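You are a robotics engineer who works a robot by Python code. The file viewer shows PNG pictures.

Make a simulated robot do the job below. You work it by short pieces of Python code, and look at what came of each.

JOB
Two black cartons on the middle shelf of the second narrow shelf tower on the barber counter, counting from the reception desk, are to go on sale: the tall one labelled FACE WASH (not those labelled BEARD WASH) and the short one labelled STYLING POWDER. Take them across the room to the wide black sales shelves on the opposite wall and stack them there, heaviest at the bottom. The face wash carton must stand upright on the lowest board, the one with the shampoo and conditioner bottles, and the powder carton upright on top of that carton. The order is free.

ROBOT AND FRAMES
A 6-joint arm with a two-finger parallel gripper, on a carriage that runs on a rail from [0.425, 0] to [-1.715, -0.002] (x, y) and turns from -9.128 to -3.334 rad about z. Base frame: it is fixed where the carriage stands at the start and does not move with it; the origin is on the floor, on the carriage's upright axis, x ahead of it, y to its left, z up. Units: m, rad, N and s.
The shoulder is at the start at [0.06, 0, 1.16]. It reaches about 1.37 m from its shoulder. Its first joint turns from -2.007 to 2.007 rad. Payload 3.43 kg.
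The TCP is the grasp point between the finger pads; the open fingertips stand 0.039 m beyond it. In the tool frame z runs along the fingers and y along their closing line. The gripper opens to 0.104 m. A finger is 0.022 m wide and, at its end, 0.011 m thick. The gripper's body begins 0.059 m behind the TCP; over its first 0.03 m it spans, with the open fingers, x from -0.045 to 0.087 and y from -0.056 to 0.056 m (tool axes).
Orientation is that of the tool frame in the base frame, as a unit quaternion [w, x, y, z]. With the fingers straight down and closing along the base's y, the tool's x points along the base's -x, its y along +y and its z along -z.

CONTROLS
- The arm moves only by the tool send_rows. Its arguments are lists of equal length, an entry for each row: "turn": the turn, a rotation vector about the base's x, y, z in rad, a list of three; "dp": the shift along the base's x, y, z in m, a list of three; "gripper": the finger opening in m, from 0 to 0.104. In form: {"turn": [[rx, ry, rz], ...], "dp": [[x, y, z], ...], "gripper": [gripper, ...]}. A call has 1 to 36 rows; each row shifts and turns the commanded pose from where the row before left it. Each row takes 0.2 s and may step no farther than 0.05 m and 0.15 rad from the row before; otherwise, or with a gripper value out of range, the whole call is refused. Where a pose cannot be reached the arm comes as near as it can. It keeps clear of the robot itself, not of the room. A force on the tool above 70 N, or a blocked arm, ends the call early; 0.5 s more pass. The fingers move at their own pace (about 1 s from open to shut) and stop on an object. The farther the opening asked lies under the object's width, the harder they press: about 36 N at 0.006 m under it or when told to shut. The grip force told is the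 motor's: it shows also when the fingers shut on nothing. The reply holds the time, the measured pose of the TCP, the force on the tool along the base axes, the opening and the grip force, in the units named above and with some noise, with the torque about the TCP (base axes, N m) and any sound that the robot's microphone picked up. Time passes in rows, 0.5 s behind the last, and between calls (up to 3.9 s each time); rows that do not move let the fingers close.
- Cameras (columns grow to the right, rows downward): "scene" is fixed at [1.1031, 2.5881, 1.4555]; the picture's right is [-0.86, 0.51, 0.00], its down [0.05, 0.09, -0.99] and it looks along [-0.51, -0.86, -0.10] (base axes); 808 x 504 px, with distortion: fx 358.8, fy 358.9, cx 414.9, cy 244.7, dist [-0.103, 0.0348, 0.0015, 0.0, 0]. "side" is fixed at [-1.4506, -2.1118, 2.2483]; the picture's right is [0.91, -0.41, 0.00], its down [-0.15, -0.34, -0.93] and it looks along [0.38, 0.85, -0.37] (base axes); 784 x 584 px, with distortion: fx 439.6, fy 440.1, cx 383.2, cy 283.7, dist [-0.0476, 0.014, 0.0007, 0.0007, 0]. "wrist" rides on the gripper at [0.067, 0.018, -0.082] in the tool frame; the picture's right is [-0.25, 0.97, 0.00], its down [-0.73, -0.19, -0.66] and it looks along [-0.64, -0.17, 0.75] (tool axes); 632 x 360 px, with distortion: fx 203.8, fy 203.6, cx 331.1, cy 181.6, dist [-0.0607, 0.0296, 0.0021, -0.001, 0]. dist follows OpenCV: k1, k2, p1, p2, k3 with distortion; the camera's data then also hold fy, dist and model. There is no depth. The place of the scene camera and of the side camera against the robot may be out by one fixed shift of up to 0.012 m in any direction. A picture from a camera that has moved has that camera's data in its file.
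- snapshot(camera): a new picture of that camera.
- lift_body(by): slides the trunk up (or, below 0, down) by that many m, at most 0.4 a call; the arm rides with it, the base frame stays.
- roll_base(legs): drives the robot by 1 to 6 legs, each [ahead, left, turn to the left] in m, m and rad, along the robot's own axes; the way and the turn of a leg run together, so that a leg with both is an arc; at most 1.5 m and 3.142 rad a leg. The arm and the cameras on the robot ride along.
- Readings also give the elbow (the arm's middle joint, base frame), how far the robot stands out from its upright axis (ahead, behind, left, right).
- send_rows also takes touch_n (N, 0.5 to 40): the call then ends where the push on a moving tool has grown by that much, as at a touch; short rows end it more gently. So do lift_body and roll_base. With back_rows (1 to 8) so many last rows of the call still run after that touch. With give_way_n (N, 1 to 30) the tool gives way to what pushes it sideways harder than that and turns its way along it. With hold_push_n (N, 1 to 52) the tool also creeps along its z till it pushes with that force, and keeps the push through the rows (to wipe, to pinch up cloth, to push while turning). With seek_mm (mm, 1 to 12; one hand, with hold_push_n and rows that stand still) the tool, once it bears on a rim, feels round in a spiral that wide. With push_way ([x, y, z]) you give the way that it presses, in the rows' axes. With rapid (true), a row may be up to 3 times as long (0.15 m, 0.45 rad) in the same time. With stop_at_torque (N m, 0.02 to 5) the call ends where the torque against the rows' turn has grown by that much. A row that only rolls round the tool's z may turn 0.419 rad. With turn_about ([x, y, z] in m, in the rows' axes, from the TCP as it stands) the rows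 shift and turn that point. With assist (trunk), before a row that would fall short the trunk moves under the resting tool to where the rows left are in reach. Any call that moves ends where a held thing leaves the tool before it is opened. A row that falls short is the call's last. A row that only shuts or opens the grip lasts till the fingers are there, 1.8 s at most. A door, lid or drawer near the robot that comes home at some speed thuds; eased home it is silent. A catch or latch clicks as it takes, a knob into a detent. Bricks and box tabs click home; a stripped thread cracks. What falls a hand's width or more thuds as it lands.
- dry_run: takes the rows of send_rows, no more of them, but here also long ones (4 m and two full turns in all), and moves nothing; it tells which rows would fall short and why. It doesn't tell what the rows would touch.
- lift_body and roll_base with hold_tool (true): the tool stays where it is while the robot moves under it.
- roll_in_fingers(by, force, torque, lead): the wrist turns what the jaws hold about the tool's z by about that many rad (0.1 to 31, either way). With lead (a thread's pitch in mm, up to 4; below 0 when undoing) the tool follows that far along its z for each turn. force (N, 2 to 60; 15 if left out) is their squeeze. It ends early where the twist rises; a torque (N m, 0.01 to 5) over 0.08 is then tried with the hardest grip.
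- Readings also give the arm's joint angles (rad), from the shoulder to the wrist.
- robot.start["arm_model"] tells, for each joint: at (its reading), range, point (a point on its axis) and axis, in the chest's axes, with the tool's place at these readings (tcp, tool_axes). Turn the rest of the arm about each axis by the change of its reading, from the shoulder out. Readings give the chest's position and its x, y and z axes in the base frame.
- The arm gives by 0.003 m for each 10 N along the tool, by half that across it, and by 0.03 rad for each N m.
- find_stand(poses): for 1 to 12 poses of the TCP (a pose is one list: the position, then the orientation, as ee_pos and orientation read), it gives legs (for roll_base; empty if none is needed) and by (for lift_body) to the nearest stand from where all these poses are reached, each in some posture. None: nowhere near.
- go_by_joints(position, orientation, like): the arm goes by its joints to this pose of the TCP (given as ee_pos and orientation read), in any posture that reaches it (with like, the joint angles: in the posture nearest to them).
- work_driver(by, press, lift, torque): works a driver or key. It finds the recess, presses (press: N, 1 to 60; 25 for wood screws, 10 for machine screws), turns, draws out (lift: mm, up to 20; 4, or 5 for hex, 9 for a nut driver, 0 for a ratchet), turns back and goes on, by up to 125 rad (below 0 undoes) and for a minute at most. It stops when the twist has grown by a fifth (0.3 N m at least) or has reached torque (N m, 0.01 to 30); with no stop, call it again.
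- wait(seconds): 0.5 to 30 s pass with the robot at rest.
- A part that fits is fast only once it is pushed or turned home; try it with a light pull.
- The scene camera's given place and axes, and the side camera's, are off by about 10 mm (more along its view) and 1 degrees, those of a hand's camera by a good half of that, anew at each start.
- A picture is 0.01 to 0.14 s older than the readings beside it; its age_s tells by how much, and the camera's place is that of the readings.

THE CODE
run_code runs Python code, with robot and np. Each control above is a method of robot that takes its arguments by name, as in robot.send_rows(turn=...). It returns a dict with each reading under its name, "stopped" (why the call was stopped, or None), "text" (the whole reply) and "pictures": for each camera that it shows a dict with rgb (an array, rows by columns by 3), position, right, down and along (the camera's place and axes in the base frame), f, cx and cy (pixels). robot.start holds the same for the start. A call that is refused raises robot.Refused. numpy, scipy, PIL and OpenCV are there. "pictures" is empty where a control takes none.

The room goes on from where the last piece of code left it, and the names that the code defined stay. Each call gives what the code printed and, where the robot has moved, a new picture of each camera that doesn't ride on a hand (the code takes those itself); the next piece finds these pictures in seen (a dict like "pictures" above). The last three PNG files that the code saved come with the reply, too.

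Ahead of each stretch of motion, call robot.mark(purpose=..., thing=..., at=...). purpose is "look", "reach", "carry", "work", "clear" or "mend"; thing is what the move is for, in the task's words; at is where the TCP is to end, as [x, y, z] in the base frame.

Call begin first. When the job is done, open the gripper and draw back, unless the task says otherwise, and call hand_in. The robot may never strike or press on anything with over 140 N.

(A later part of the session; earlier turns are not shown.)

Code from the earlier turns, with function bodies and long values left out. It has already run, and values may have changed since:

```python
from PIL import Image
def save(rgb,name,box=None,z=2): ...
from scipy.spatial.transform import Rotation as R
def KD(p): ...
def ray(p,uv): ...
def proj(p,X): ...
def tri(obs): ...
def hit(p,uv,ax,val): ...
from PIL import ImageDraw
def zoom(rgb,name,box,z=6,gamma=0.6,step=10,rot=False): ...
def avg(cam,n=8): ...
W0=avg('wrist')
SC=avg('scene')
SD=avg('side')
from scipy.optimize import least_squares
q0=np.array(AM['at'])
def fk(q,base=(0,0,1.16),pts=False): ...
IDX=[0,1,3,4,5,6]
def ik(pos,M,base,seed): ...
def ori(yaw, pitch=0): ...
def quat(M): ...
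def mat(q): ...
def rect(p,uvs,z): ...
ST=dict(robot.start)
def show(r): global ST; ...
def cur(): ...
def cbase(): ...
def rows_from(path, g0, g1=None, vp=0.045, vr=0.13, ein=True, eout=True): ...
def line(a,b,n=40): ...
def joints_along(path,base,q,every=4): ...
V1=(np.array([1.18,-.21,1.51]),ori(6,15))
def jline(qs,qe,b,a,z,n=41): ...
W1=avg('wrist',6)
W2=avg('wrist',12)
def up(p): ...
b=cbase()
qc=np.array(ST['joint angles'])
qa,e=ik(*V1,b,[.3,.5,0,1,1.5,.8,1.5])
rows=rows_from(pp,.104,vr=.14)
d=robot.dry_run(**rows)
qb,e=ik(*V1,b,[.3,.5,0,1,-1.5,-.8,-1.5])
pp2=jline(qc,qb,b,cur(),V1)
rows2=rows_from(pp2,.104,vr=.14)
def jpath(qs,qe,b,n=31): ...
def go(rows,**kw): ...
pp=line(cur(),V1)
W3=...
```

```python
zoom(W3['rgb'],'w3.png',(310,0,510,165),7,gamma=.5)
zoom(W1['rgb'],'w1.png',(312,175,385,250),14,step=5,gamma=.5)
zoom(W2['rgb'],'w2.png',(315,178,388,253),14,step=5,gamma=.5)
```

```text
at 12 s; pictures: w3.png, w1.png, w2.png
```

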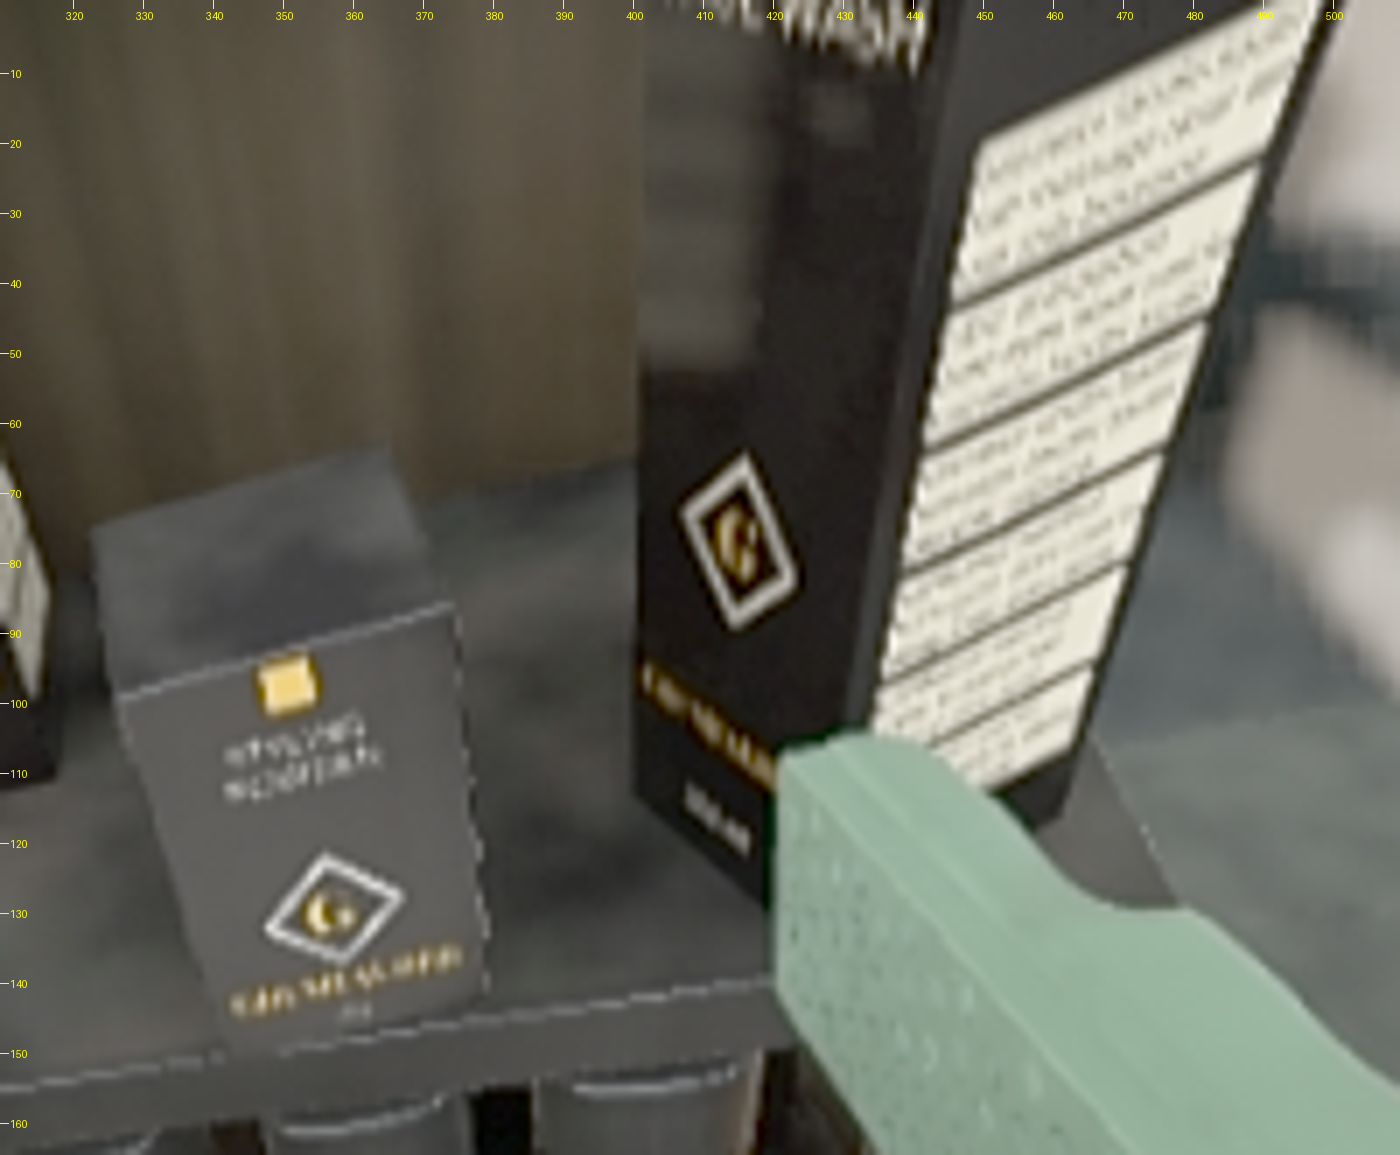

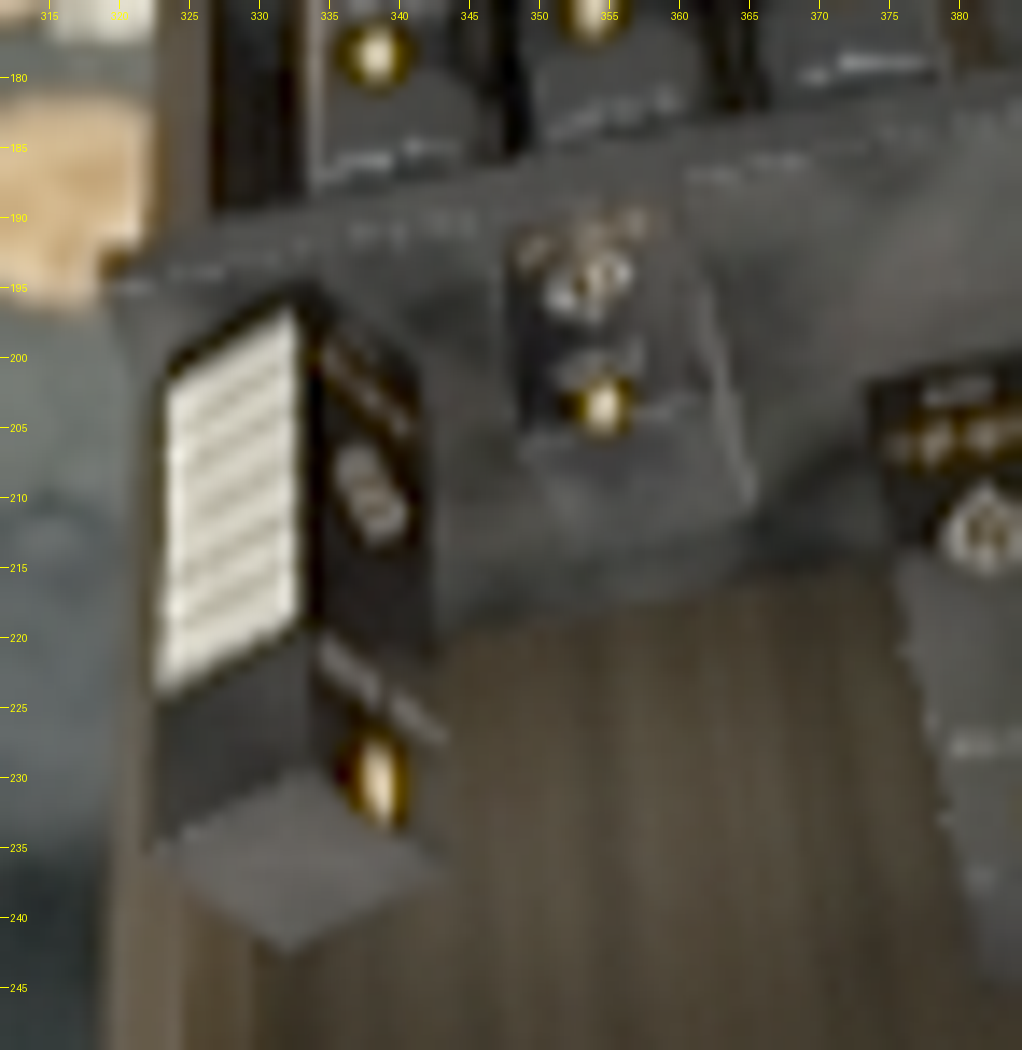

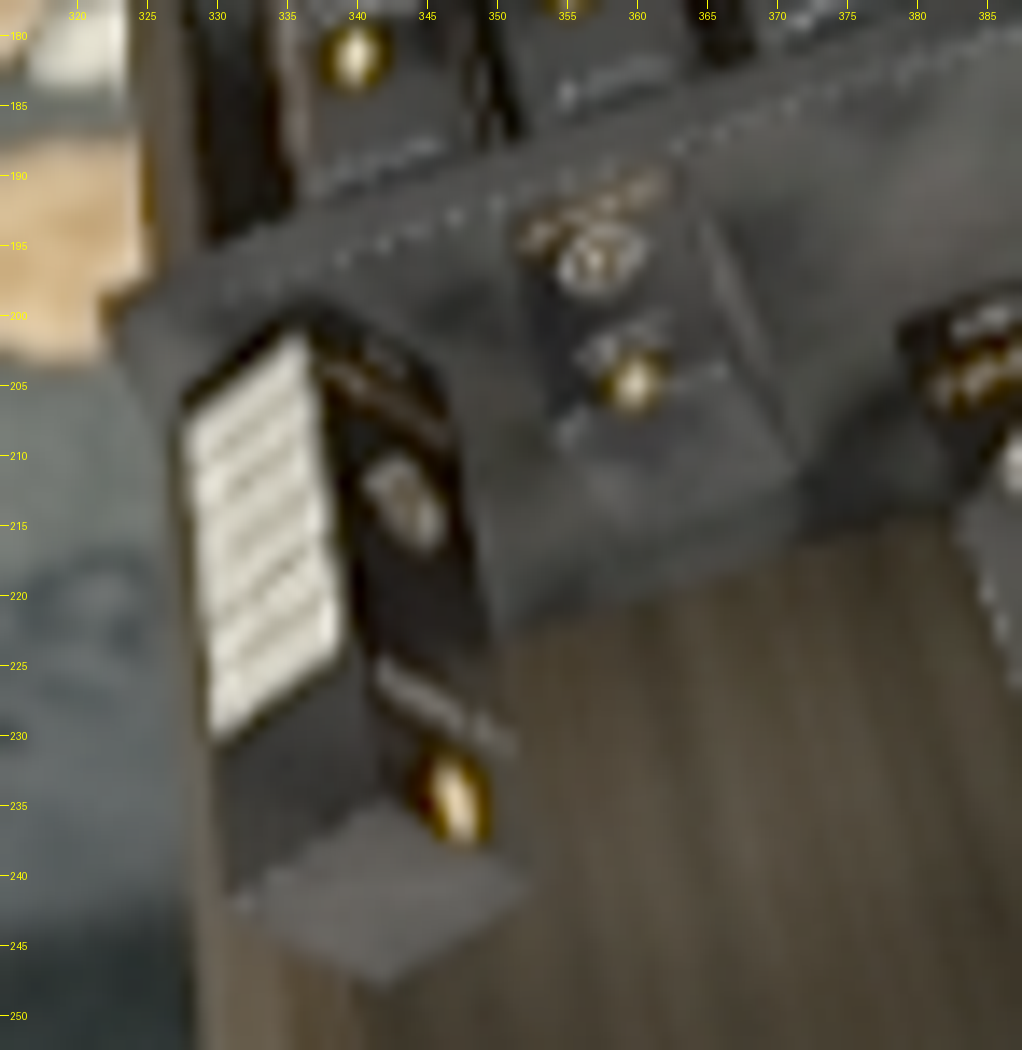

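```python
p0=robot.start['pictures']['wrist'];M0=mat(robot.start['orientation'])
def camM(p): return np.stack([p['right'],p['down'],p['along']],1)
Mt=fk(q0)[1]
CT_R=R.from_matrix(Mt.T@camM(W0)).as_matrix();CT_p=np.array([.067,.018,-.082])
print(CT_R,Mt.T@(W0['position']-np.array(robot.start['ee_pos'])), cur()[1].T@(W3['position']-cur()[0]), cur()[1].T@camM(W3))
WT=dict(W0);WT.update(position=CT_p,right=CT_R[:,0],down=CT_R[:,1],along=CT_R[:,2])
tips=[(.011,.052,.039),(-.011,.052,.039),(.011,-.052,.039),(-.011,-.052,.039)]
print(proj(WT,tips))
def corr(p,c):
    q=dict(p);M=camM(p);q['position']=p['position']+M@c[:3];M=M@R.from_rotvec(c[3:6]).as_matrix()
    q['right'],q['down'],q['along']=M.T;return q
def boxpt(B,a,bb,h):
    # B: cx,cy,z0,yaw,depth,width,height ; a=-1 front, bb=+1 left
    c,s=np.cos(B[3]),np.sin(B[3])
    return np.array([B[0]+a*B[4]/2*c-bb*B[5]/2*s,B[1]+a*B[4]/2*s+bb*B[5]/2*c,B[2]+h*B[6]])
CAM={'0':W0,'1':W1,'2':W2,'3':W3}
free={'pe':{'0':(368.2,251),'1':(354.6,203.4),'2':(359.8,204.9),'3':(350.6,97.3)},
 'pd':{'0':(367,242.5),'1':(353.5,194.6),'2':(357.3,196),'3':(357,129.7)},
 'fd':{'0':(355,253.8),'1':(337.9,209.8),'2':(343.4,213.5),'3':(415,77.3)},
 'fl':{'0':(351.8,263.8),'1':(332.7,219),'2':(338.8,224.2),'3':(449.6,19.8)},
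 'fbr':{'0':(342.6,246.5),'1':(323.4,202),'2':(327.6,207.6),'3':(462.6,106)}}
fwo=[('1',(-1,-1,1),(322.2,235.3)),('1',(-1,1,1),(333.3,229.4)),('1',(1,1,1),(343.3,236.8)),('1',(1,-1,1),(332.2,242.6)),
 ('2',(-1,-1,1),(330.7,242)),('2',(-1,1,1),(341.7,234.6)),('2',(1,1,1),(352.7,241)),('2',(1,-1,1),(341.8,248)),
 ('1',(-1,1,0),(332.8,194.6)),('1',(1,1,0),(341.2,200.5)),('2',(-1,1,0),(336.5,198.7)),('2',(1,1,0),(345.8,204)),('3',(1,1,0),(400,113)),('3',(-1,-1,0),(461,116))]
pwo=[('3',(-1,1,1),(326.2,99.3)),('3',(-1,-1,1),(374.3,85.7)),('3',(1,1,1),(322.6,74.7)),('3',(1,-1,1),(364.6,63.2)),('3',(-1,-1,0),(379.3,142)),('3',(-1,1,0),(342,150)),
 ('1',(-1,1,1),(361.6,203)),('1',(-1,-1,1),(348.6,206)),('1',(1,1,1),(365,211)),('2',(-1,1,1),(366.5,203.6)),('2',(-1,-1,1),(354,208.5)),('2',(1,1,1),(371.3,211))]
tipuv=np.array([(421,107.5),(420.5,141),(244.5,151),(261,176)])
def ba(usetips):
    names=list(free)
    x0=np.r_[np.zeros(6),[1.335,-.297,1.415,.45,.048,.048,.16],[1.32,-.21,.1,.045,.045,.08],np.concatenate([tri([(CAM[k],uv) for k,uv in free[n].items()])[0] for n in names])]
    def f(x):
        C={k:corr(p,x[:6]) for k,p in CAM.items()};FW=x[6:13];PW=np.r_[x[13:15],x[8],x[15:19]]
        r=[x[:3]/.006*.5,x[3:6]/.01*.5]
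        for i,n in enumerate(names):
            for k,uv in free[n].items(): r.append(1.5*(proj(C[k],x[19+3*i:22+3*i])[0]-uv))
        for k,a,uv in fwo: r.append(proj(C[k],boxpt(FW,*a))[0]-uv)
        for k,a,uv in pwo: r.append(proj(C[k],boxpt(PW,*a))[0]-uv)
        if usetips: r.append(.3*(proj(corr(WT,x[:6]),tips)-tipuv).ravel())
        return np.concatenate(r)
    s=least_squares(f,x0,x_scale=.01);x=s.x
    print('rms',np.sqrt(np.mean(s.fun**2)),'cam',x[:6],'\nFW',x[6:13],np.degrees(x[9]),'\nPW',x[13:19],np.degrees(x[15]),'\nsd',.5*np.sqrt(np.diag(np.linalg.inv(s.jac.T@s.jac)))[:19]);print(proj(corr(WT,x[:6]),tips)-tipuv)
    return x
xa=ba(False);xb=ba(True)
zoom(W1['rgb'],'w1.png',(400,90,540,260),6,step=10,gamma=1)
zoom(W1['rgb'],'w2.png',(160,135,280,290),6,step=10,gamma=1)
```

```text
[[-0.2521 -0.7297 -0.6356]
 [ 0.9677 -0.191  -0.1645]
 [-0.0014 -0.6566  0.7543]] [ 0.0671  0.0176 -0.083 ] [ 0.0682  0.0184 -0.0816] [[-0.2548 -0.7287 -0.6357]
 [ 0.967  -0.1929 -0.1663]
 [-0.0014 -0.6571  0.7537]]
[[408.4184 107.3521]
 [409.0348 138.5349]
 [252.6505 144.9578]
 [266.9118 169.4712]]
rms 0.30482782633968025 cam [-0.0032 -0.0042  0.0001 -0.0022  0.0001  0.0131] 
FW [ 1.3203 -0.3008  1.424   0.4472  0.0471  0.046   0.1504] 25.62160761345225 
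PW [ 1.3077 -0.2159  0.1132  0.0426  0.0432  0.0703] 6.486229163552683 
sd [0.0018 0.0012 0.0059 0.0022 0.0034 0.0036 0.0044 0.001  0.0052 0.0135
 0.0009 0.0009 0.001  0.0043 0.0007 0.0092 0.001  0.0006 0.001 ]
[[-7.9843  5.1626]
 [-7.0705  2.2479]
 [12.2624  0.5337]
 [10.0141 -0.5996]]
rms 0.32436706273160515 cam [-0.0014 -0.0057  0.0145 -0.0027  0.0021  0.0137] 
FW [ 1.3292 -0.3     1.4127  0.4469  0.0471  0.0461  0.1502] 25.60343625786811 
PW [ 1.3166 -0.215   0.1129  0.0425  0.0432  0.0703] 6.470971687802036 
sd [0.0007 0.0006 0.0011 0.0013 0.0017 0.0031 0.0025 0.0009 0.0023 0.0133
 0.0009 0.0009 0.001  0.0023 0.0004 0.009  0.001  0.0006 0.001 ]
[[-1.0274 -1.0791]
 [-0.8743  0.2505]
 [ 0.3964 -0.3768]
 [ 0.7474  1.0291]]
at 12 s; pictures: w1.png, w2.png
```

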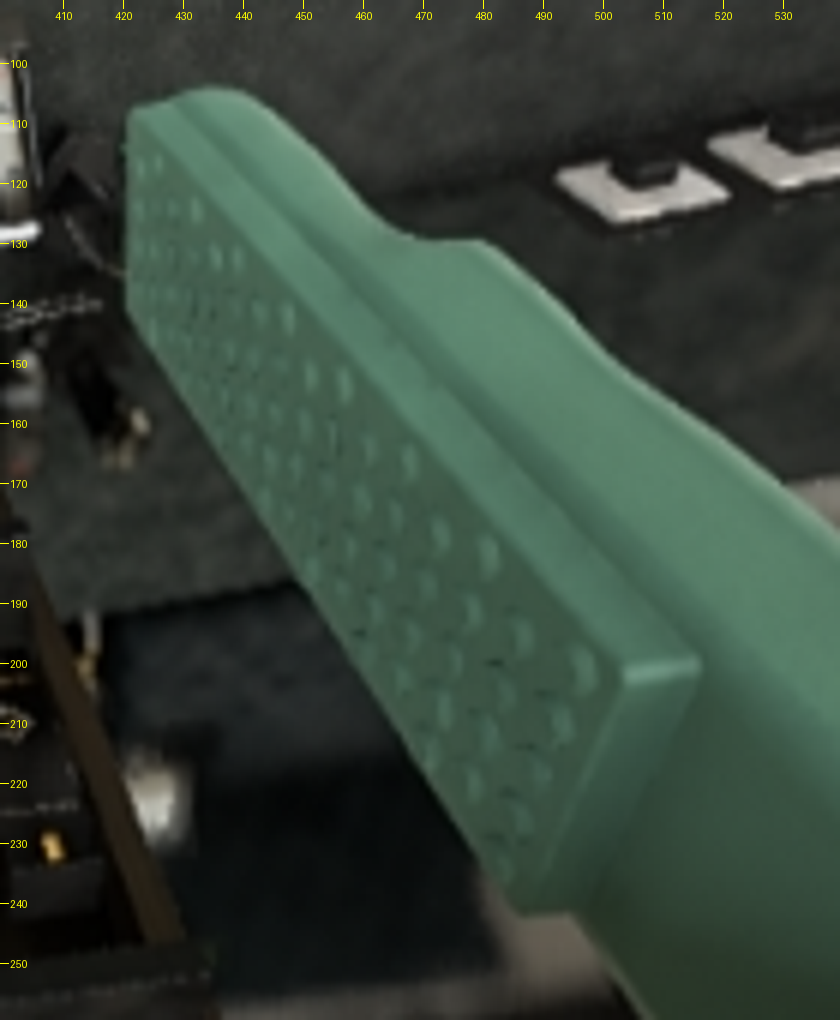

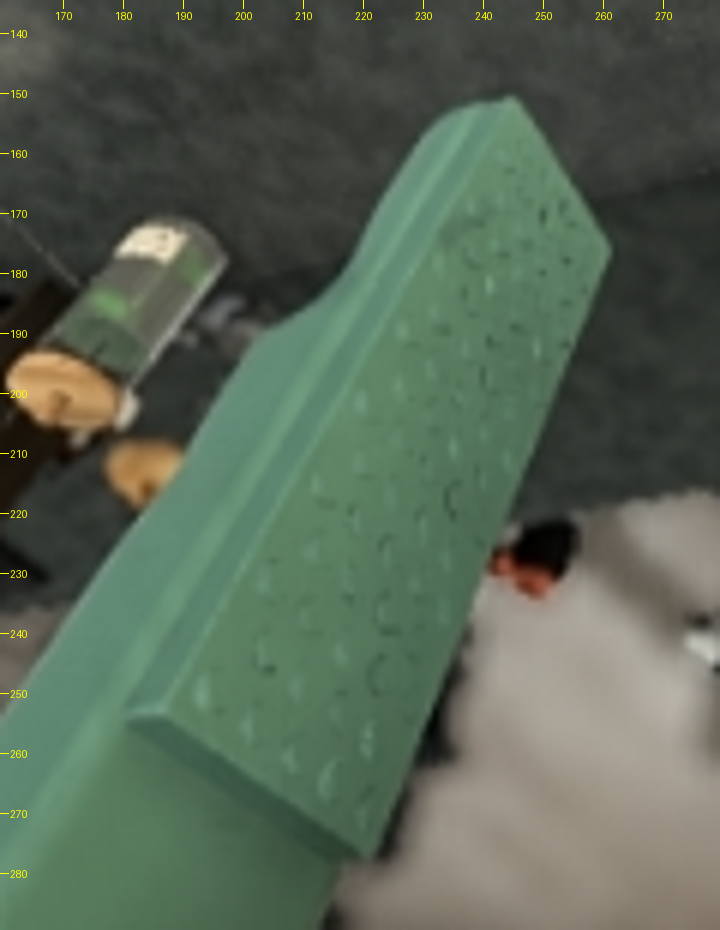

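```python
paduv=np.array([(421,107.8),(420.5,141),(244.8,150.8),(261.2,176),(503.5,202),(484,241),(187,253.5),(221,277.5)])
def pads(w,zf,zr,o=.052): return [(w,o,zf),(-w,o,zf),(w,-o,zf),(-w,-o,zf),(w,o,zr),(-w,o,zr),(w,-o,zr),(-w,-o,zr)]
s=least_squares(lambda x:np.r_[(proj(corr(WT,x[:6]),pads(x[6],x[7],-x[7]))-paduv).ravel()],np.r_[np.zeros(6),.011,.03],x_scale=.01);print(s.x,s.fun)
s=least_squares(lambda x:np.r_[(proj(corr(WT,x[:6]),pads(*x[6:9]))-paduv).ravel(),x[:3]/.006*.5,x[3:6]/.01*.5],np.r_[np.zeros(6),.011,.03,-.03],x_scale=.01);print(s.x,s.fun)
def ba2():
    names=list(free)
    x0=np.r_[xa,.011,.03,-.03]
    def f(x):
        C={k:corr(p,x[:6]) for k,p in CAM.items()};FW=x[6:13];PW=np.r_[x[13:15],x[8],x[15:19]]
        r=[x[:3]/.005*.5,x[3:6]/.01*.5]
        for i,n in enumerate(names):
            for k,uv in free[n].items(): r.append(1.5*(proj(C[k],x[19+3*i:22+3*i])[0]-uv))
        for k,a,uv in fwo: r.append(proj(C[k],boxpt(FW,*a))[0]-uv)
        for k,a,uv in pwo: r.append(proj(C[k],boxpt(PW,*a))[0]-uv)
        r.append(.7*(proj(corr(WT,x[:6]),pads(*x[-3:]))-paduv).ravel())
        return np.concatenate(r)
    s=least_squares(f,x0,x_scale=.01);x=s.x
    print('rms',np.sqrt(np.mean(s.fun**2)),'cam',x[:6],'\nFW',x[6:13],np.degrees(x[9]),'\nPW',x[13:19],np.degrees(x[15]),'pads',x[-3:],'\nsd',.5*np.sqrt(np.diag(np.linalg.inv(s.jac.T@s.jac)))[:19])
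    return x
xc=ba2()
C3=corr(W3,xc[:6]);C1=corr(W1,xc[:6])
for uv in [(320,154.5),(415,139.7),(466,106),(477,128),(375,70.5),(398,66)]: print(hit(C3,uv,2,xc[8]))
for uv in [(319,195),(345,219.5),(374,215)]: print(hit(C1,uv,2,xc[8]))
```

```text
[-0.0011 -0.0032  0.0115 -0.008   0.0015  0.0066  0.0104  0.0339] [-0.1894 -0.0034 -0.3375  0.0085 -0.2403 -0.014  -0.6122 -0.0326 -0.5977
 -0.0242  1.1229  0.4976  0.0117 -0.2726  0.484  -0.2263]
[-0.001   0.0039  0.0034 -0.0071  0.0013  0.0063  0.0104  0.0233 -0.0446] [-0.2178  0.0526 -0.356   0.0429 -0.1735 -0.008  -0.575  -0.0311 -0.5981
 -0.0461  1.1509  0.5133 -0.009  -0.3132  0.4356 -0.2255 -0.0869  0.3264
  0.2839 -0.3572  0.067   0.3157]
rms 0.35397750349651025 cam [-0.001  -0.0051  0.0141 -0.0022  0.0004  0.008 ] 
FW [ 1.3288 -0.2997  1.4134  0.4541  0.047   0.0459  0.1502] 26.01782665570732 
PW [ 1.3156 -0.2148  0.1197  0.0425  0.043   0.07  ] 6.858820885235147 pads [ 0.0104  0.0378 -0.0303] 
sd [0.0002 0.001  0.0011 0.0019 0.0009 0.0016 0.0026 0.0008 0.0022 0.0128
 0.0009 0.0009 0.001  0.0023 0.0003 0.0083 0.001  0.0006 0.001 ]
[ 1.2907 -0.169   1.4134]
[ 1.2923 -0.2767  1.4134]
[ 1.3326 -0.3405  1.4134]
[ 1.2964 -0.3396  1.4134]
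[ 1.4467 -0.2482  1.4134]
[ 1.4455 -0.2825  1.4134]
[ 1.2904 -0.3378  1.4134]
[ 1.4485 -0.2789  1.4134]
[ 1.4516 -0.1642  1.4134]
at 12 s; pictures: none, as the robot has not moved
```

```python
CC=xc[:6].copy();FW=xc[6:13].copy();PW=np.r_[xc[13:15],xc[8],xc[15:19]]
for uv in [(248,123),(245,128)]: print('panel foot',hit(C3,uv,2,xc[8]))
for uv in [(324.5,240),(319.5,240)]: print('panel',hit(C1,uv,0,1.385))
def bez(a,ctrl,z,n=41):
    from math import comb
    P=np.array([a[0]]+list(ctrl)+[z[0]],float);k=len(P)-1;L=line(a,z,n)
    return [(sum(comb(k,i)*t**i*(1-t)**(k-i)*P[i] for i in range(k+1)),L[j][1]) for j,t in enumerate(np.linspace(0,1,n))]
def dirv(y): return np.array([np.cos(np.radians(y)),np.sin(np.radians(y)),0])
def overlay(p,boxes,name,box=(0,0,632,360),z=2.5,gamma=.6,step=20):
    zoom(p['rgb'],name,box,z,gamma,step);im=Image.open(name);d=ImageDraw.Draw(im)
    for B in boxes:
        for a in (-1,1):
            for b_ in (-1,1):
                for h in (0,1):
                    u,v=(proj(p,boxpt(B,a,b_,h))[0]-box[:2]+.5)*z
                    d.ellipse([u-3,v-3,u+3,v+3],outline='red' if a<0 else 'cyan')
    im.save(name)
yw=25.8;G1=np.array([FW[0],FW[1],1.505])-.008*dirv(yw)
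PG=(G1-.085*dirv(yw),ori(yw))
robot.mark(purpose='reach',thing='FACE WASH carton',at=G1.tolist())
if go(rows_from(bez(cur(),[G1-.135*dirv(yw)+[0,.02,0]],PG),.074,vp=.03)):
    W4=avg('wrist',10);overlay(corr(W4,CC),[FW,PW],'w4.png')
```

```text
panel foot [ 1.3797 -0.0444  1.4134]
panel foot [ 1.3688 -0.0422  1.4134]
panel [ 1.385  -0.3428  1.5351]
panel [ 1.385  -0.3605  1.5321]
t: 14.0
ee_pos: [1.2463, -0.3396, 1.5064]
orientation: [-0.158, 0.69, 0.158, 0.688]
ft_force: [0.4, 0.5, -0.5]
wrist_torque: [-0.01, -0.01, -0.07]
gripper_width: 0.0738
grip_force: 0.1
joint angles: [0.145, 0.548, 0.0, 1.613, 1.923, 1.089, 0.895]
elbow: [0.7001, -0.2235, 1.7276]
joints allow a turn about the tool's z of: [2.094, -3.84]
trunk travel left (down, up): [-0.775, 0.215]
robot x, y, heading: [0.3009, -0.0002, -0.384]
stands out: [1.06, 2.13, 0.381, 0.977]
chest position: [0.3019, 0.0008, 1.1596]
chest axes: [[0.9256, -0.3786, 0.0002], [0.3786, 0.9256, -0.0001], [-0.0001, 0.0001, 1.0]]
at 14 s; pictures: scene, side, w4.png
```

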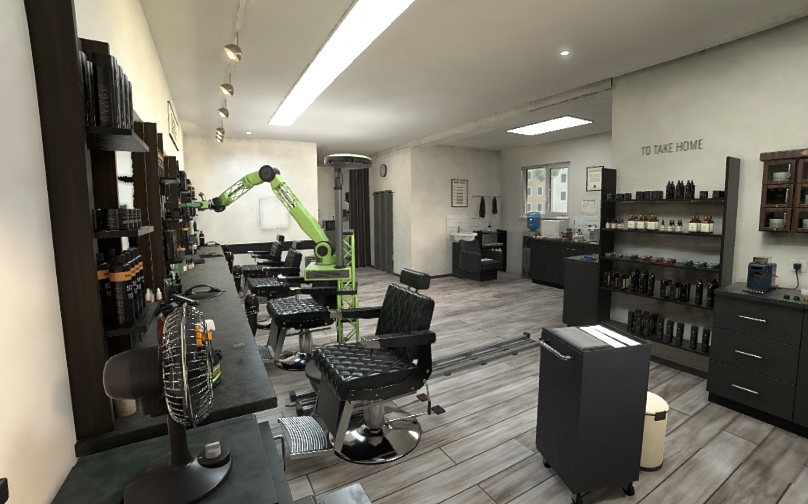

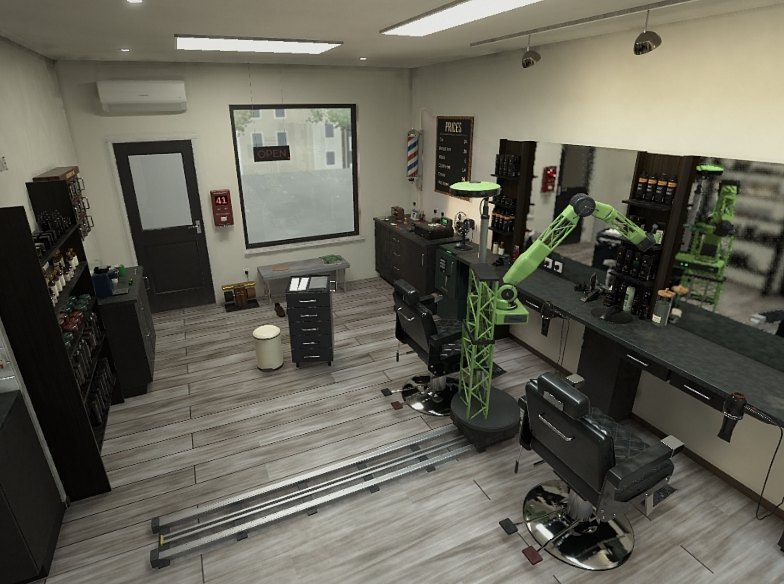

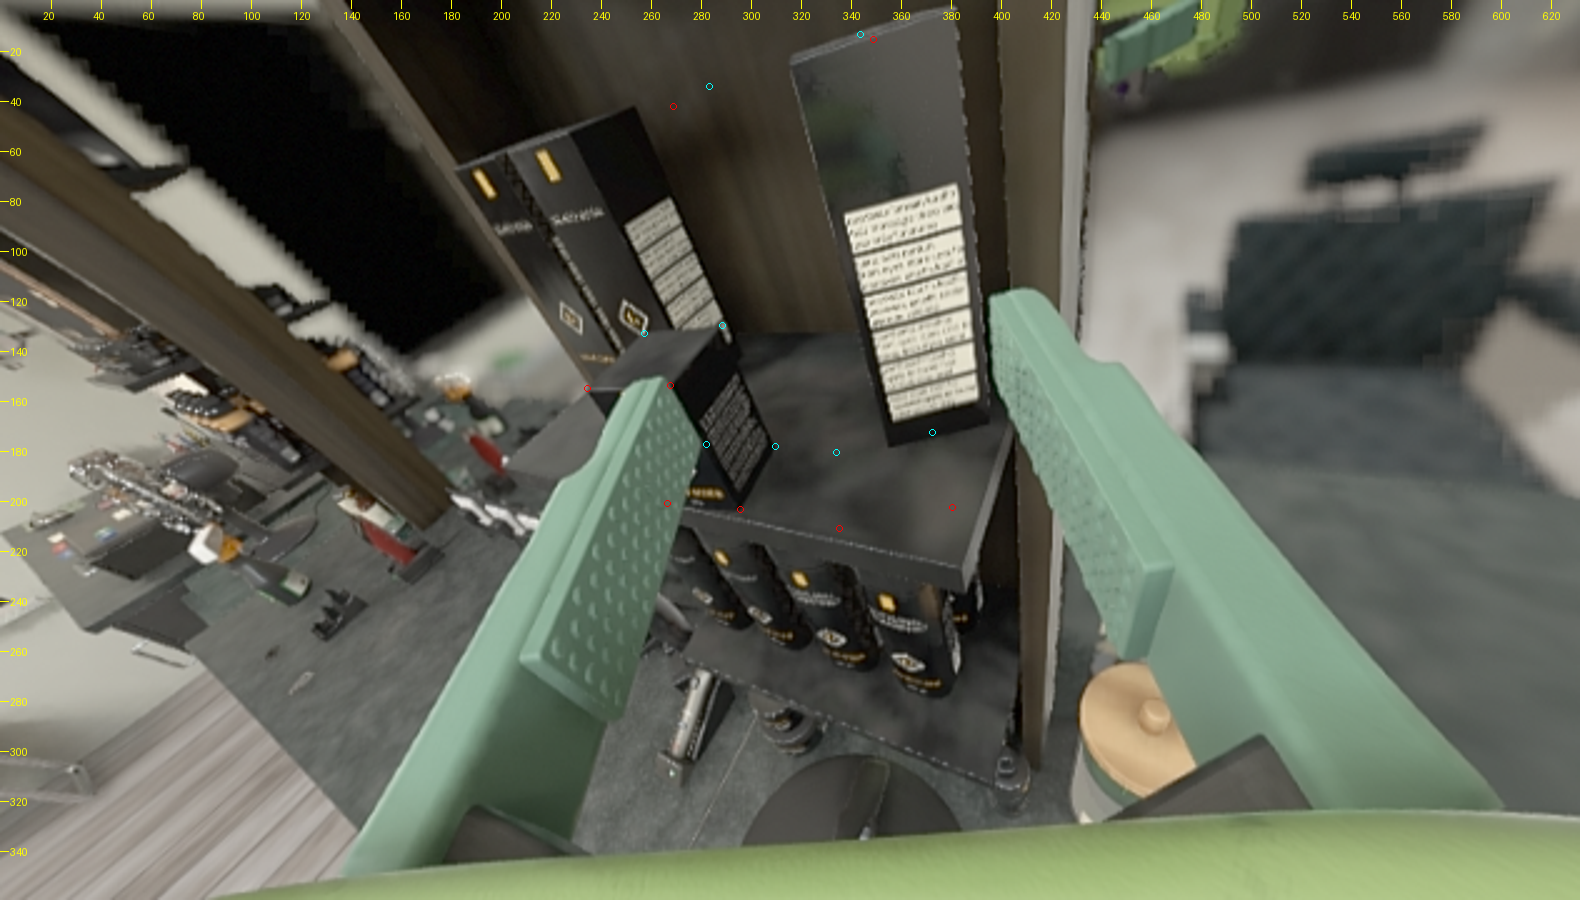

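```python
W4b=avg('wrist',10)
print(np.abs(W4b['rgb']-W4['rgb']).max())
zoom(W4b['rgb'],'w4.png',(290,0,450,200),6,gamma=.5)
S2=avg('scene',6);zoom(S2['rgb'],'scene0.png',(140,160,240,270),9,step=5)
```

```text
1.8999999999999915
at 14 s; pictures: w4.png, scene0.png
```

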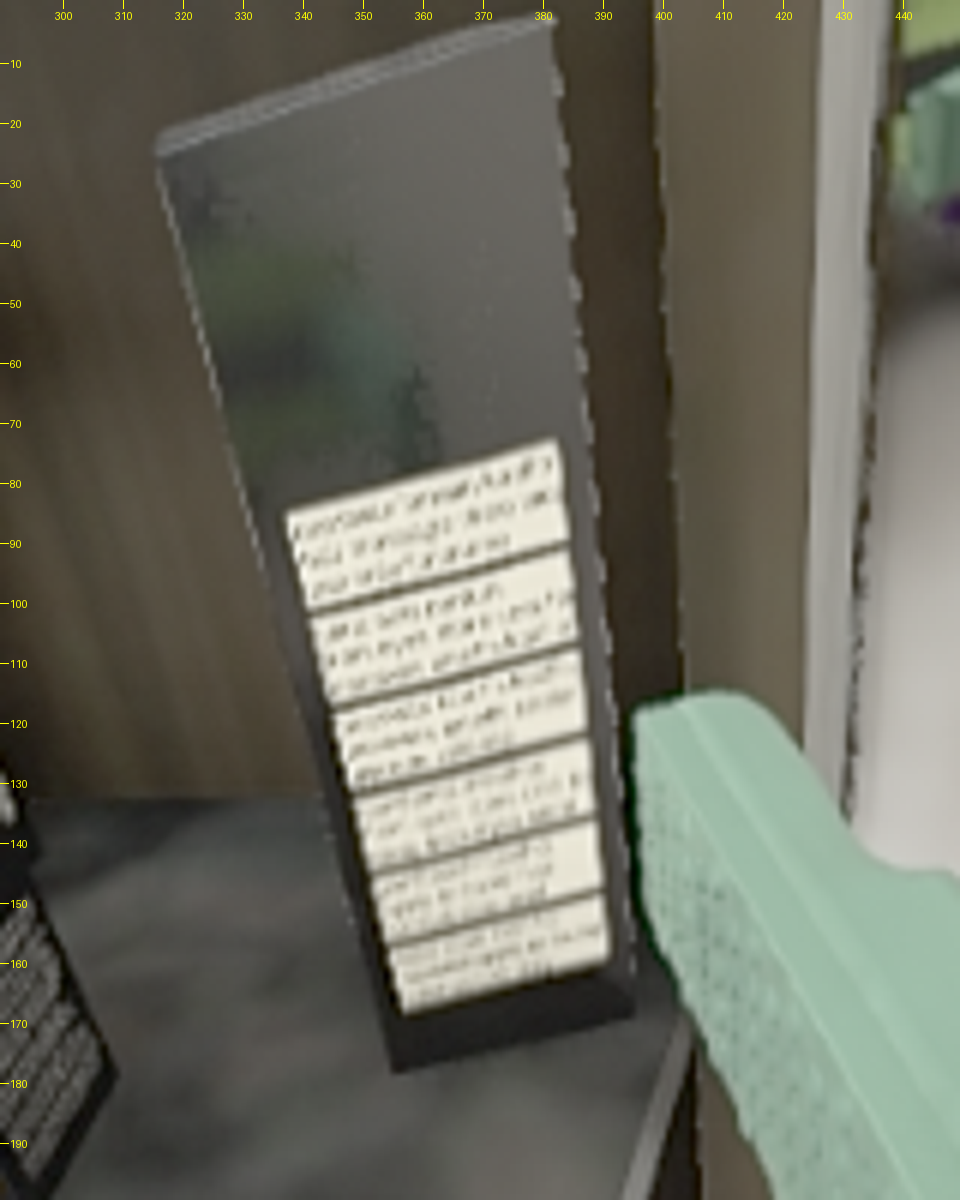

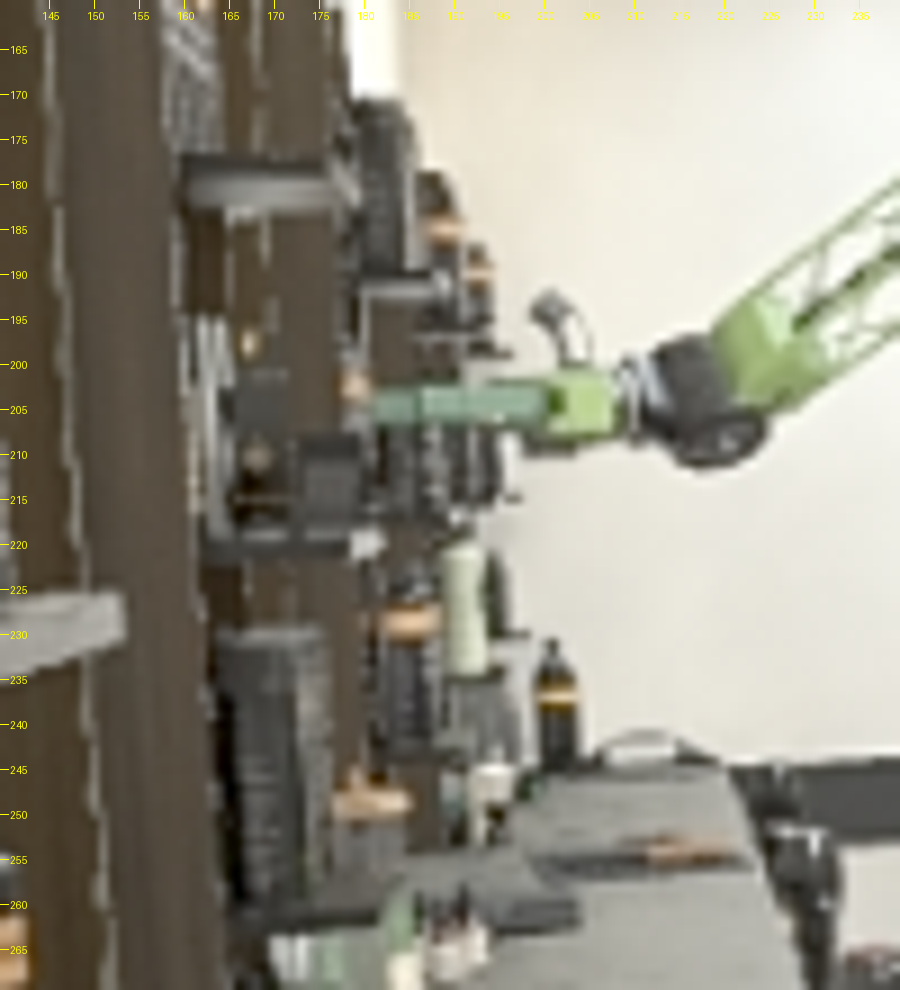

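```python
C4=corr(W4b,CC)
ob=[((-1,1,1),(315.6,25.3)),((-1,-1,1),(381.5,3.8)),((-1,1,0),(355,178.3)),((-1,-1,0),(395.3,168.6))]
def fitbox(C,ob,B,fix_z=False):
    def f(x):
        Bn=np.r_[x,B[4:]]
        return np.r_[np.concatenate([proj(C,boxpt(Bn,*a))[0]-uv for a,uv in ob]),(x[2]-B[2])*(1e4 if fix_z else 0)]
    s=least_squares(f,B[:4],x_scale=.01);print(s.x,np.degrees(s.x[3]),s.fun);return np.r_[s.x,B[4:]]
fitbox(C4,ob,FW);FW2=fitbox(C4,ob,FW,True)
for a in (-1,1):
    for b_ in (-1,1): print(a,b_,boxpt(FW2,a,b_,0))
for uv in [(384,229),(403.5,171),(300,207.5),(320,132.5)]: print(hit(C4,uv,2,FW[2]))
# vertical edges of the panel: bearings in plan from two cameras
def plan_x(obs):
    A=[];bb=[]
    for C,uv in obs:
        o,d=ray(C,uv);n=np.array([-d[1],d[0]]);n/=np.linalg.norm(n);A.append(n);bb.append(n@o[:2])
    return np.linalg.lstsq(np.array(A),np.array(bb),rcond=None)[0]
for uv in [(399,20),(403,110),(405,180),(426,20),(424,110)]: print(uv,hit(C4,uv,0,1.37))
print('powder');fitbox(C4,[((1,-1,1),(288,130)),((1,-1,0),(309.2,178.5)),((-1,-1,0),(295.5,203.5)),((-1,1,1),(235,155))],PW,True)
```

```text
[ 1.3803 -0.3023  1.4121  0.4795] 27.472416139826006 [ 0.9137 -0.2646 -1.1717 -0.1979  0.7353 -0.0608 -0.2321  0.8039 -0.    ]
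[ 1.3788 -0.3025  1.4133  0.4869] 27.89725093124188 [-0.0536 -2.0134 -1.3833 -2.3573  0.4694  0.1314 -0.2536  0.7428 -0.7451]
-1 -1 [ 1.3688 -0.3338  1.4133]
-1 1 [ 1.3473 -0.2932  1.4133]
1 -1 [ 1.4103 -0.3118  1.4133]
1 1 [ 1.3888 -0.2713  1.4133]
[ 1.2887 -0.3419  1.4134]
[ 1.3671 -0.3434  1.4134]
[ 1.2927 -0.2474  1.4134]
[ 1.4485 -0.1911  1.4134]
(399, 20) [ 1.37   -0.3454  1.5505]
(403, 110) [ 1.37   -0.3451  1.4836]
(405, 180) [ 1.37   -0.3441  1.3971]
(426, 20) [ 1.37   -0.3626  1.5467]
(424, 110) [ 1.37   -0.3626  1.4827]
powder
[ 1.3153 -0.2147  1.4134  0.1128] 6.462609512978471 [ 0.1384 -0.2183  0.4969 -0.317  -0.0421  0.0263 -0.6122  0.1303 -0.0412]
at 14 s; pictures: none, as the robot has not moved
```

```python
CTc=corr(WT,CC);print(CTc['position'])
for uv in [(421,107.8),(428,105.5),(436,104),(443,106),(455,117),(465,128),(480,129.5),(500,149),(540,176),(630,245),(516,200)]: print(uv,hit(CTc,uv,0,.0107))
for uv in [(233,154),(218,180),(203,189),(160,254),(109,329)]: print(uv,hit(CTc,uv,0,.0107))
print('beard');
for uv in [(287,116.5),(317.5,110.5),(252,122),(278,117.5)]: print(hit(C3,uv,2,FW[2]))
rect(C4,[(355,178.3),(395.3,168.6)],FW[2])
zl=xc[19+9+2];print(zl);rect(C4,[(337,84.7),(382.3,72.4)],zl)
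zb=xc[19+12+2];print(zb);rect(C4,[(356.6,168.5),(391.2,159.6)],zb)
print(plan_x([(C4,(403,110)),(C1,(324.5,240))]),plan_x([(C4,(424,110)),(C1,(319.5,240))]))
zoom(SD['rgb'],'side0.png',(540,130,595,200),14,step=5,gamma=.8)
zoom(SC['rgb'],'scene0.png',(265,112,315,170),14,step=5,gamma=1)
zoom(W4b['rgb'],'w4.png',(370,120,450,330),5,gamma=.5)
```

```text
[ 0.062   0.0157 -0.068 ]
(421, 107.8) [0.0107 0.0522 0.0372]
(428, 105.5) [0.0107 0.0561 0.038 ]
(436, 104) [0.0107 0.0601 0.0375]
(443, 106) [0.0107 0.062  0.0335]
(455, 117) [0.0107 0.0618 0.0201]
(465, 128) [0.0107 0.061  0.0094]
(480, 129.5) [0.0107 0.0652 0.006 ]
(500, 149) [ 0.0107  0.0642 -0.0083]
(540, 176) [ 0.0107  0.0658 -0.0238]
(630, 245) [ 0.0107  0.0649 -0.0454]
(516, 200) [ 0.0107  0.055  -0.0308]
(233, 154) [ 0.0107 -0.0601  0.0376]
(218, 180) [ 0.0107 -0.0589  0.0125]
(203, 189) [ 0.0107 -0.0655  0.0074]
(160, 254) [ 0.0107 -0.065  -0.0288]
(109, 329) [ 0.0107 -0.064  -0.0516]
beard
[ 1.3754 -0.1125  1.4134]
[ 1.375  -0.1601  1.4134]
[ 1.38   -0.0516  1.4134]
[ 1.3775 -0.0973  1.4134]
[[ 1.3474 -0.2926  1.4134]
 [ 1.3701 -0.3338  1.4134]] [ 1.3587 -0.3132  1.4134] [0.047 0.047] [-61.1841 118.8159]
1.5169779505561518
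[[ 1.3558 -0.2937  1.517 ]
 [ 1.3726 -0.3292  1.517 ]] [ 1.3642 -0.3115  1.517 ] [0.0393 0.0393] [-64.7013 115.2987]
1.4274589495902013
[[ 1.3489 -0.2968  1.4275]
 [ 1.3683 -0.3306  1.4275]] [ 1.3586 -0.3137  1.4275] [0.039 0.039] [-60.1472 119.8528]
[ 1.3835 -0.3423] [ 1.3863 -0.3609]
at 14 s; pictures: side0.png, scene0.png, w4.png
```

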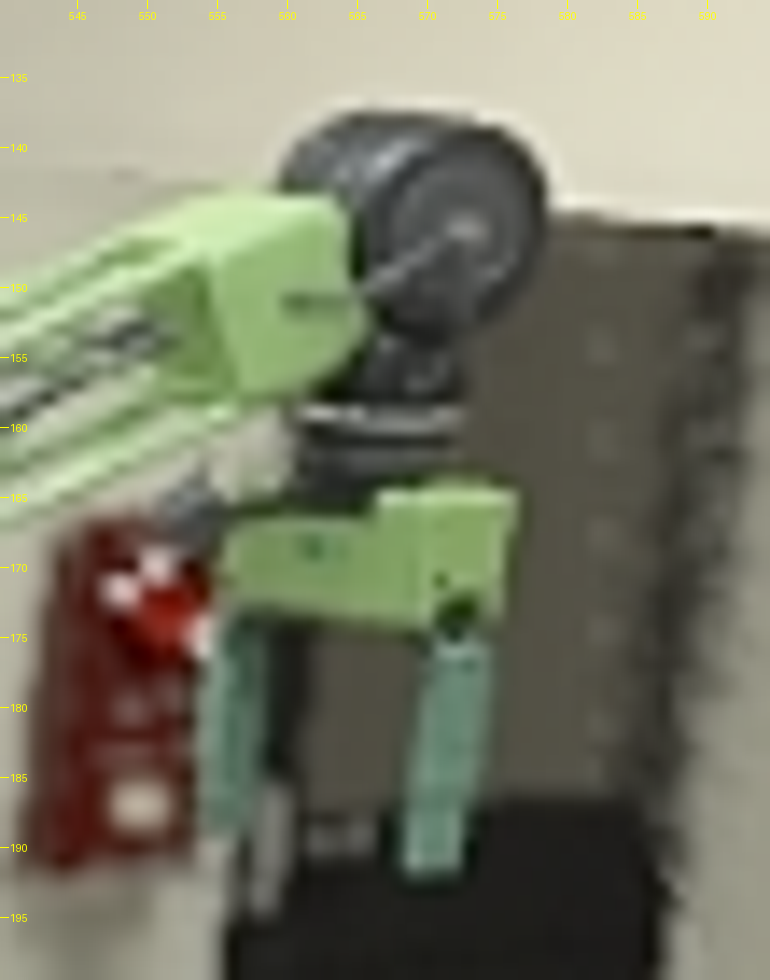

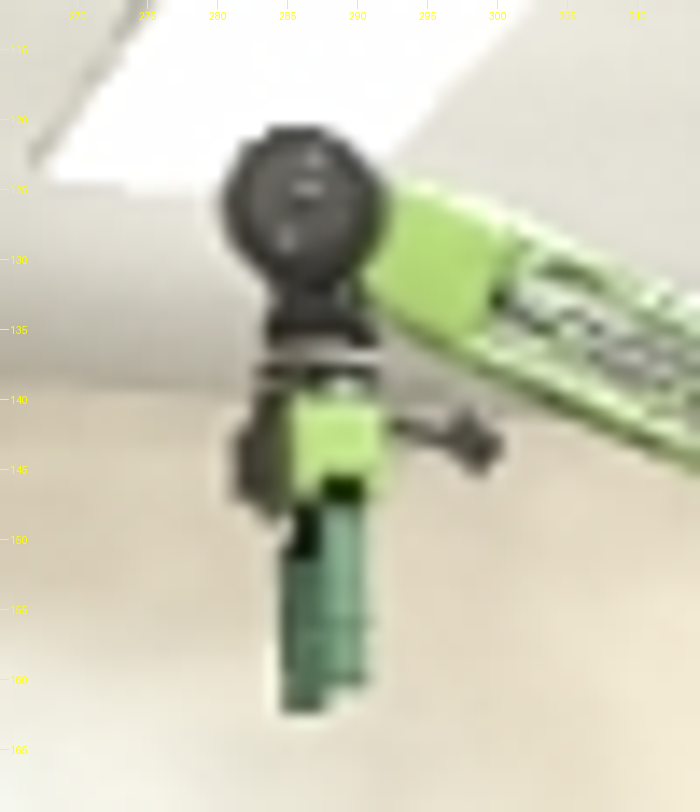

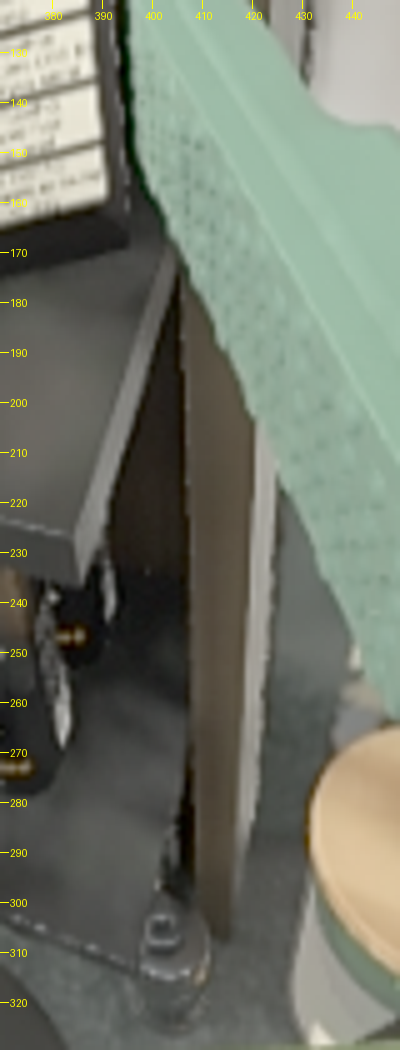

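```python
print('panel from scene',hit(SC,(162,220),1,-.04),hit(SC,(178.3,220),1,-.04),hit(SC,(182,220),1,-.34),hit(SC,(176,178.7),1,-.04),hit(SC,(178.3,219),1,-.04))
FW2=np.array([1.3798,-.3024,FW[2],np.radians(28),.047,.046,.150])
def abox(x0,x1,y0,y1,z0,z1): return np.array([(x0+x1)/2,(y0+y1)/2,z0,0,x1-x0,y1-y0,z1-z0])
OB={'fw':FW2,'pw':PW,'beard':abox(1.375,1.43,-.161,-.05,1.413,1.565),'shelf':abox(1.29,1.45,-.342,-.04,1.393,1.413),'upper':abox(1.29,1.45,-.342,-.04,1.66,1.69),
 'panelR':abox(1.372,1.47,-.362,-.342,.9,2.),'panelL':abox(1.372,1.47,-.042,-.022,.9,2.),'back':abox(1.447,1.5,-1,1,.9,2.)}
def grid(x,y,z,s=.006):
    ax=[np.linspace(a,b_,max(2,int(abs(b_-a)/s)+1)) for a,b_ in (x,y,z)]
    return np.stack(np.meshgrid(*ax),-1).reshape(-1,3)
def hand(g):
    o=g/2
    P=[grid((-.011,.011),(s*o,s*(o+.011)),(.008,.039)) for s in(-1,1)]+[grid((-.012,.012),(s*o,s*(o+.015)),(-.059,.008)) for s in(-1,1)]
    P+=[grid((-.045,.03),(-.063,.063),(-.118,-.059)),grid((.03,.087),(-.056,.056),(-.105,-.059),.01),grid((-.04,.04),(-.04,.04),(-.17,-.118),.01),grid((-.06,.06),(-.06,.06),(-.27,-.165),.015)]
    return np.concatenate(P)
def sdist(P,B):
    c,s=np.cos(B[3]),np.sin(B[3]);D=P-[B[0],B[1],B[2]+B[6]/2]
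    L=np.abs(np.stack([D[:,0]*c+D[:,1]*s,-D[:,0]*s+D[:,1]*c,D[:,2]],1))-B[4:7]/2
    return (np.linalg.norm(np.maximum(L,0),axis=1)+np.minimum(L.max(1),0)).min()
def clear(path,g,OB=OB,H=None):
    H=hand(g) if H is None else H
    D=np.array([[sdist(H@m.T+p,B) for B in OB.values()] for p,m in path])
    print({k:(round(float(D[:,i].min()),4),int(D[:,i].argmin())) for i,k in enumerate(OB)})
def wpath(P,qs,qe,b):
    # TCP along P, wrist joints straight from qs to qe
    out=[];q=qs.copy();e0=R.from_matrix(P[0][1]@fk(qs,b)[1].T).as_rotvec();n=len(P);Q=[]
    for i,(p,m) in enumerate(P):
        t=i/(n-1);q[4:]=qs[4:]*(1-t)+qe[4:]*t
        def f(x):
            q[[0,1,3]]=x;return fk(q,b)[0]-p
        f(least_squares(f,q[[0,1,3]]).x);Q.append(q.copy())
        out.append((p,R.from_rotvec(e0*(1-t)).as_matrix()@fk(q,b)[1]))
    return out,np.array(Q)
b=cbase();qc=np.array(ST['joint angles']);ps=-56;pt=5
GA=np.array([FW2[0],FW2[1],1.538])-.019*dirv(ps)
PA=(GA-.10*dirv(ps)+[-.006,0,.005],ori(ps,pt))
qe,e=ik(*PA,b,[-.2,.6,0,1.5,1,-1,2.3]);print(qe,e,ik(GA,ori(ps,pt),b,qe))
pp,Q=wpath(bez(cur(),[[1.225,-.31,1.535],[1.26,-.19,1.545]],PA,61),qc,qe,b)
for (p,m),q in list(zip(pp,Q))[::6]: print(p,m[:,2],m[:,0],q[IDX])
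clear(pp,.074);clear(line(PA,(GA,PA[1])),.074)
rows=rows_from(pp,.074,vp=.03,vr=.12);print(len(rows['dp']),robot.dry_run(**rows)['text'])
```

```text
panel from scene [ 1.3701 -0.04    1.3958] [ 1.2804 -0.04    1.3935] [ 1.2776 -0.34    1.3858] [ 1.2819 -0.04    1.6515] [ 1.2801 -0.04    1.3998]
[-0.3836  0.5459  0.      1.487   1.3647 -0.9992  2.0668] 1.55769474180726e-09 (array([-0.2913,  0.6447,  0.    ,  1.3038,  1.3741, -0.8997,  1.986 ]), np.float64(5.863600199252248e-12))
[ 1.2463 -0.3396  1.5064] [ 0.8998  0.4362 -0.0022] [0.0019 0.0011 1.    ] [0.1444 0.5484 1.6116 1.923  1.089  0.895 ]
[ 1.2416 -0.3282  1.5144] [ 0.9334  0.3296 -0.1421] [0.1494 0.003  0.9888] [0.1143 0.488  1.6358 1.8672 0.8802 1.0122]
[ 1.2399 -0.3128  1.5214] [ 0.9429  0.2105 -0.258 ] [ 0.2658 -0.0092  0.964 ] [0.0693 0.4394 1.6492 1.8113 0.6714 1.1294]
[ 1.2411 -0.2946  1.5273] [ 0.9347  0.082  -0.3458] [ 0.3493 -0.0327  0.9364] [0.0122 0.4036 1.6542 1.7555 0.4625 1.2465]
[ 1.2449 -0.275   1.5322] [ 0.9137 -0.0532 -0.403 ] [ 0.3997 -0.0633  0.9145] [-0.0534  0.3815  1.6523  1.6997  0.2537  1.3637]
[ 1.2511 -0.2554  1.5362] [ 0.8829 -0.1924 -0.4284] [ 0.4176 -0.096   0.9036] [-0.1231  0.3735  1.6442  1.6438  0.0449  1.4809]
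[ 1.2593 -0.2371  1.5392] [ 0.8435 -0.3327 -0.4217] [ 0.4038 -0.1249  0.9063] [-0.1926  0.3797  1.63    1.588  -0.1639  1.5981]
[ 1.2692 -0.2214  1.5414] [ 0.7947 -0.4711 -0.3828] [ 0.359  -0.1438  0.9222] [-0.2574  0.4003  1.6092  1.5322 -0.3727  1.7153]
[ 1.2807 -0.2098  1.5427] [ 0.7337 -0.6033 -0.3126] [ 0.284  -0.1458  0.9477] [-0.3132  0.4351  1.5804  1.4763 -0.5816  1.8324]
[ 1.2935 -0.2034  1.5432] [ 0.6563 -0.7238 -0.2129] [ 0.1798 -0.124   0.9759] [-0.3563  0.4836  1.541   1.4205 -0.7904  1.9496]
[ 1.3073 -0.2037  1.543 ] [ 0.5571 -0.8259 -0.0872] [ 0.0487 -0.0723  0.9962] [-0.3836  0.5459  1.487   1.3647 -0.9992  2.0668]
{'fw': (0.0609, 60), 'pw': (0.0265, 30), 'beard': (0.0281, 60), 'shelf': (0.0835, 1), 'upper': (0.0142, 53), 'panelR': (0.0697, 0), 'panelL': (0.0811, 60), 'back': (0.0777, 60)}
{'fw': (0.0093, 23), 'pw': (0.0149, 39), 'beard': (0.0121, 39), 'shelf': (0.0796, 39), 'upper': (0.0212, 0), 'panelR': (0.0114, 39), 'panelL': (0.0792, 39), 'back': (0.0158, 39)}
16 would fall short: row 15, 16 (row 15: the arm would meet the robot's body; short by 0.005 m and 0.087 rad; no clear posture reaches the last pose from here; it does with the tool turned by [0.017, -0.017, 0.262] rad about the base axes; with assist the robot looks for a place from which the rows are in reach)
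at 14 s; pictures: scene, side
```

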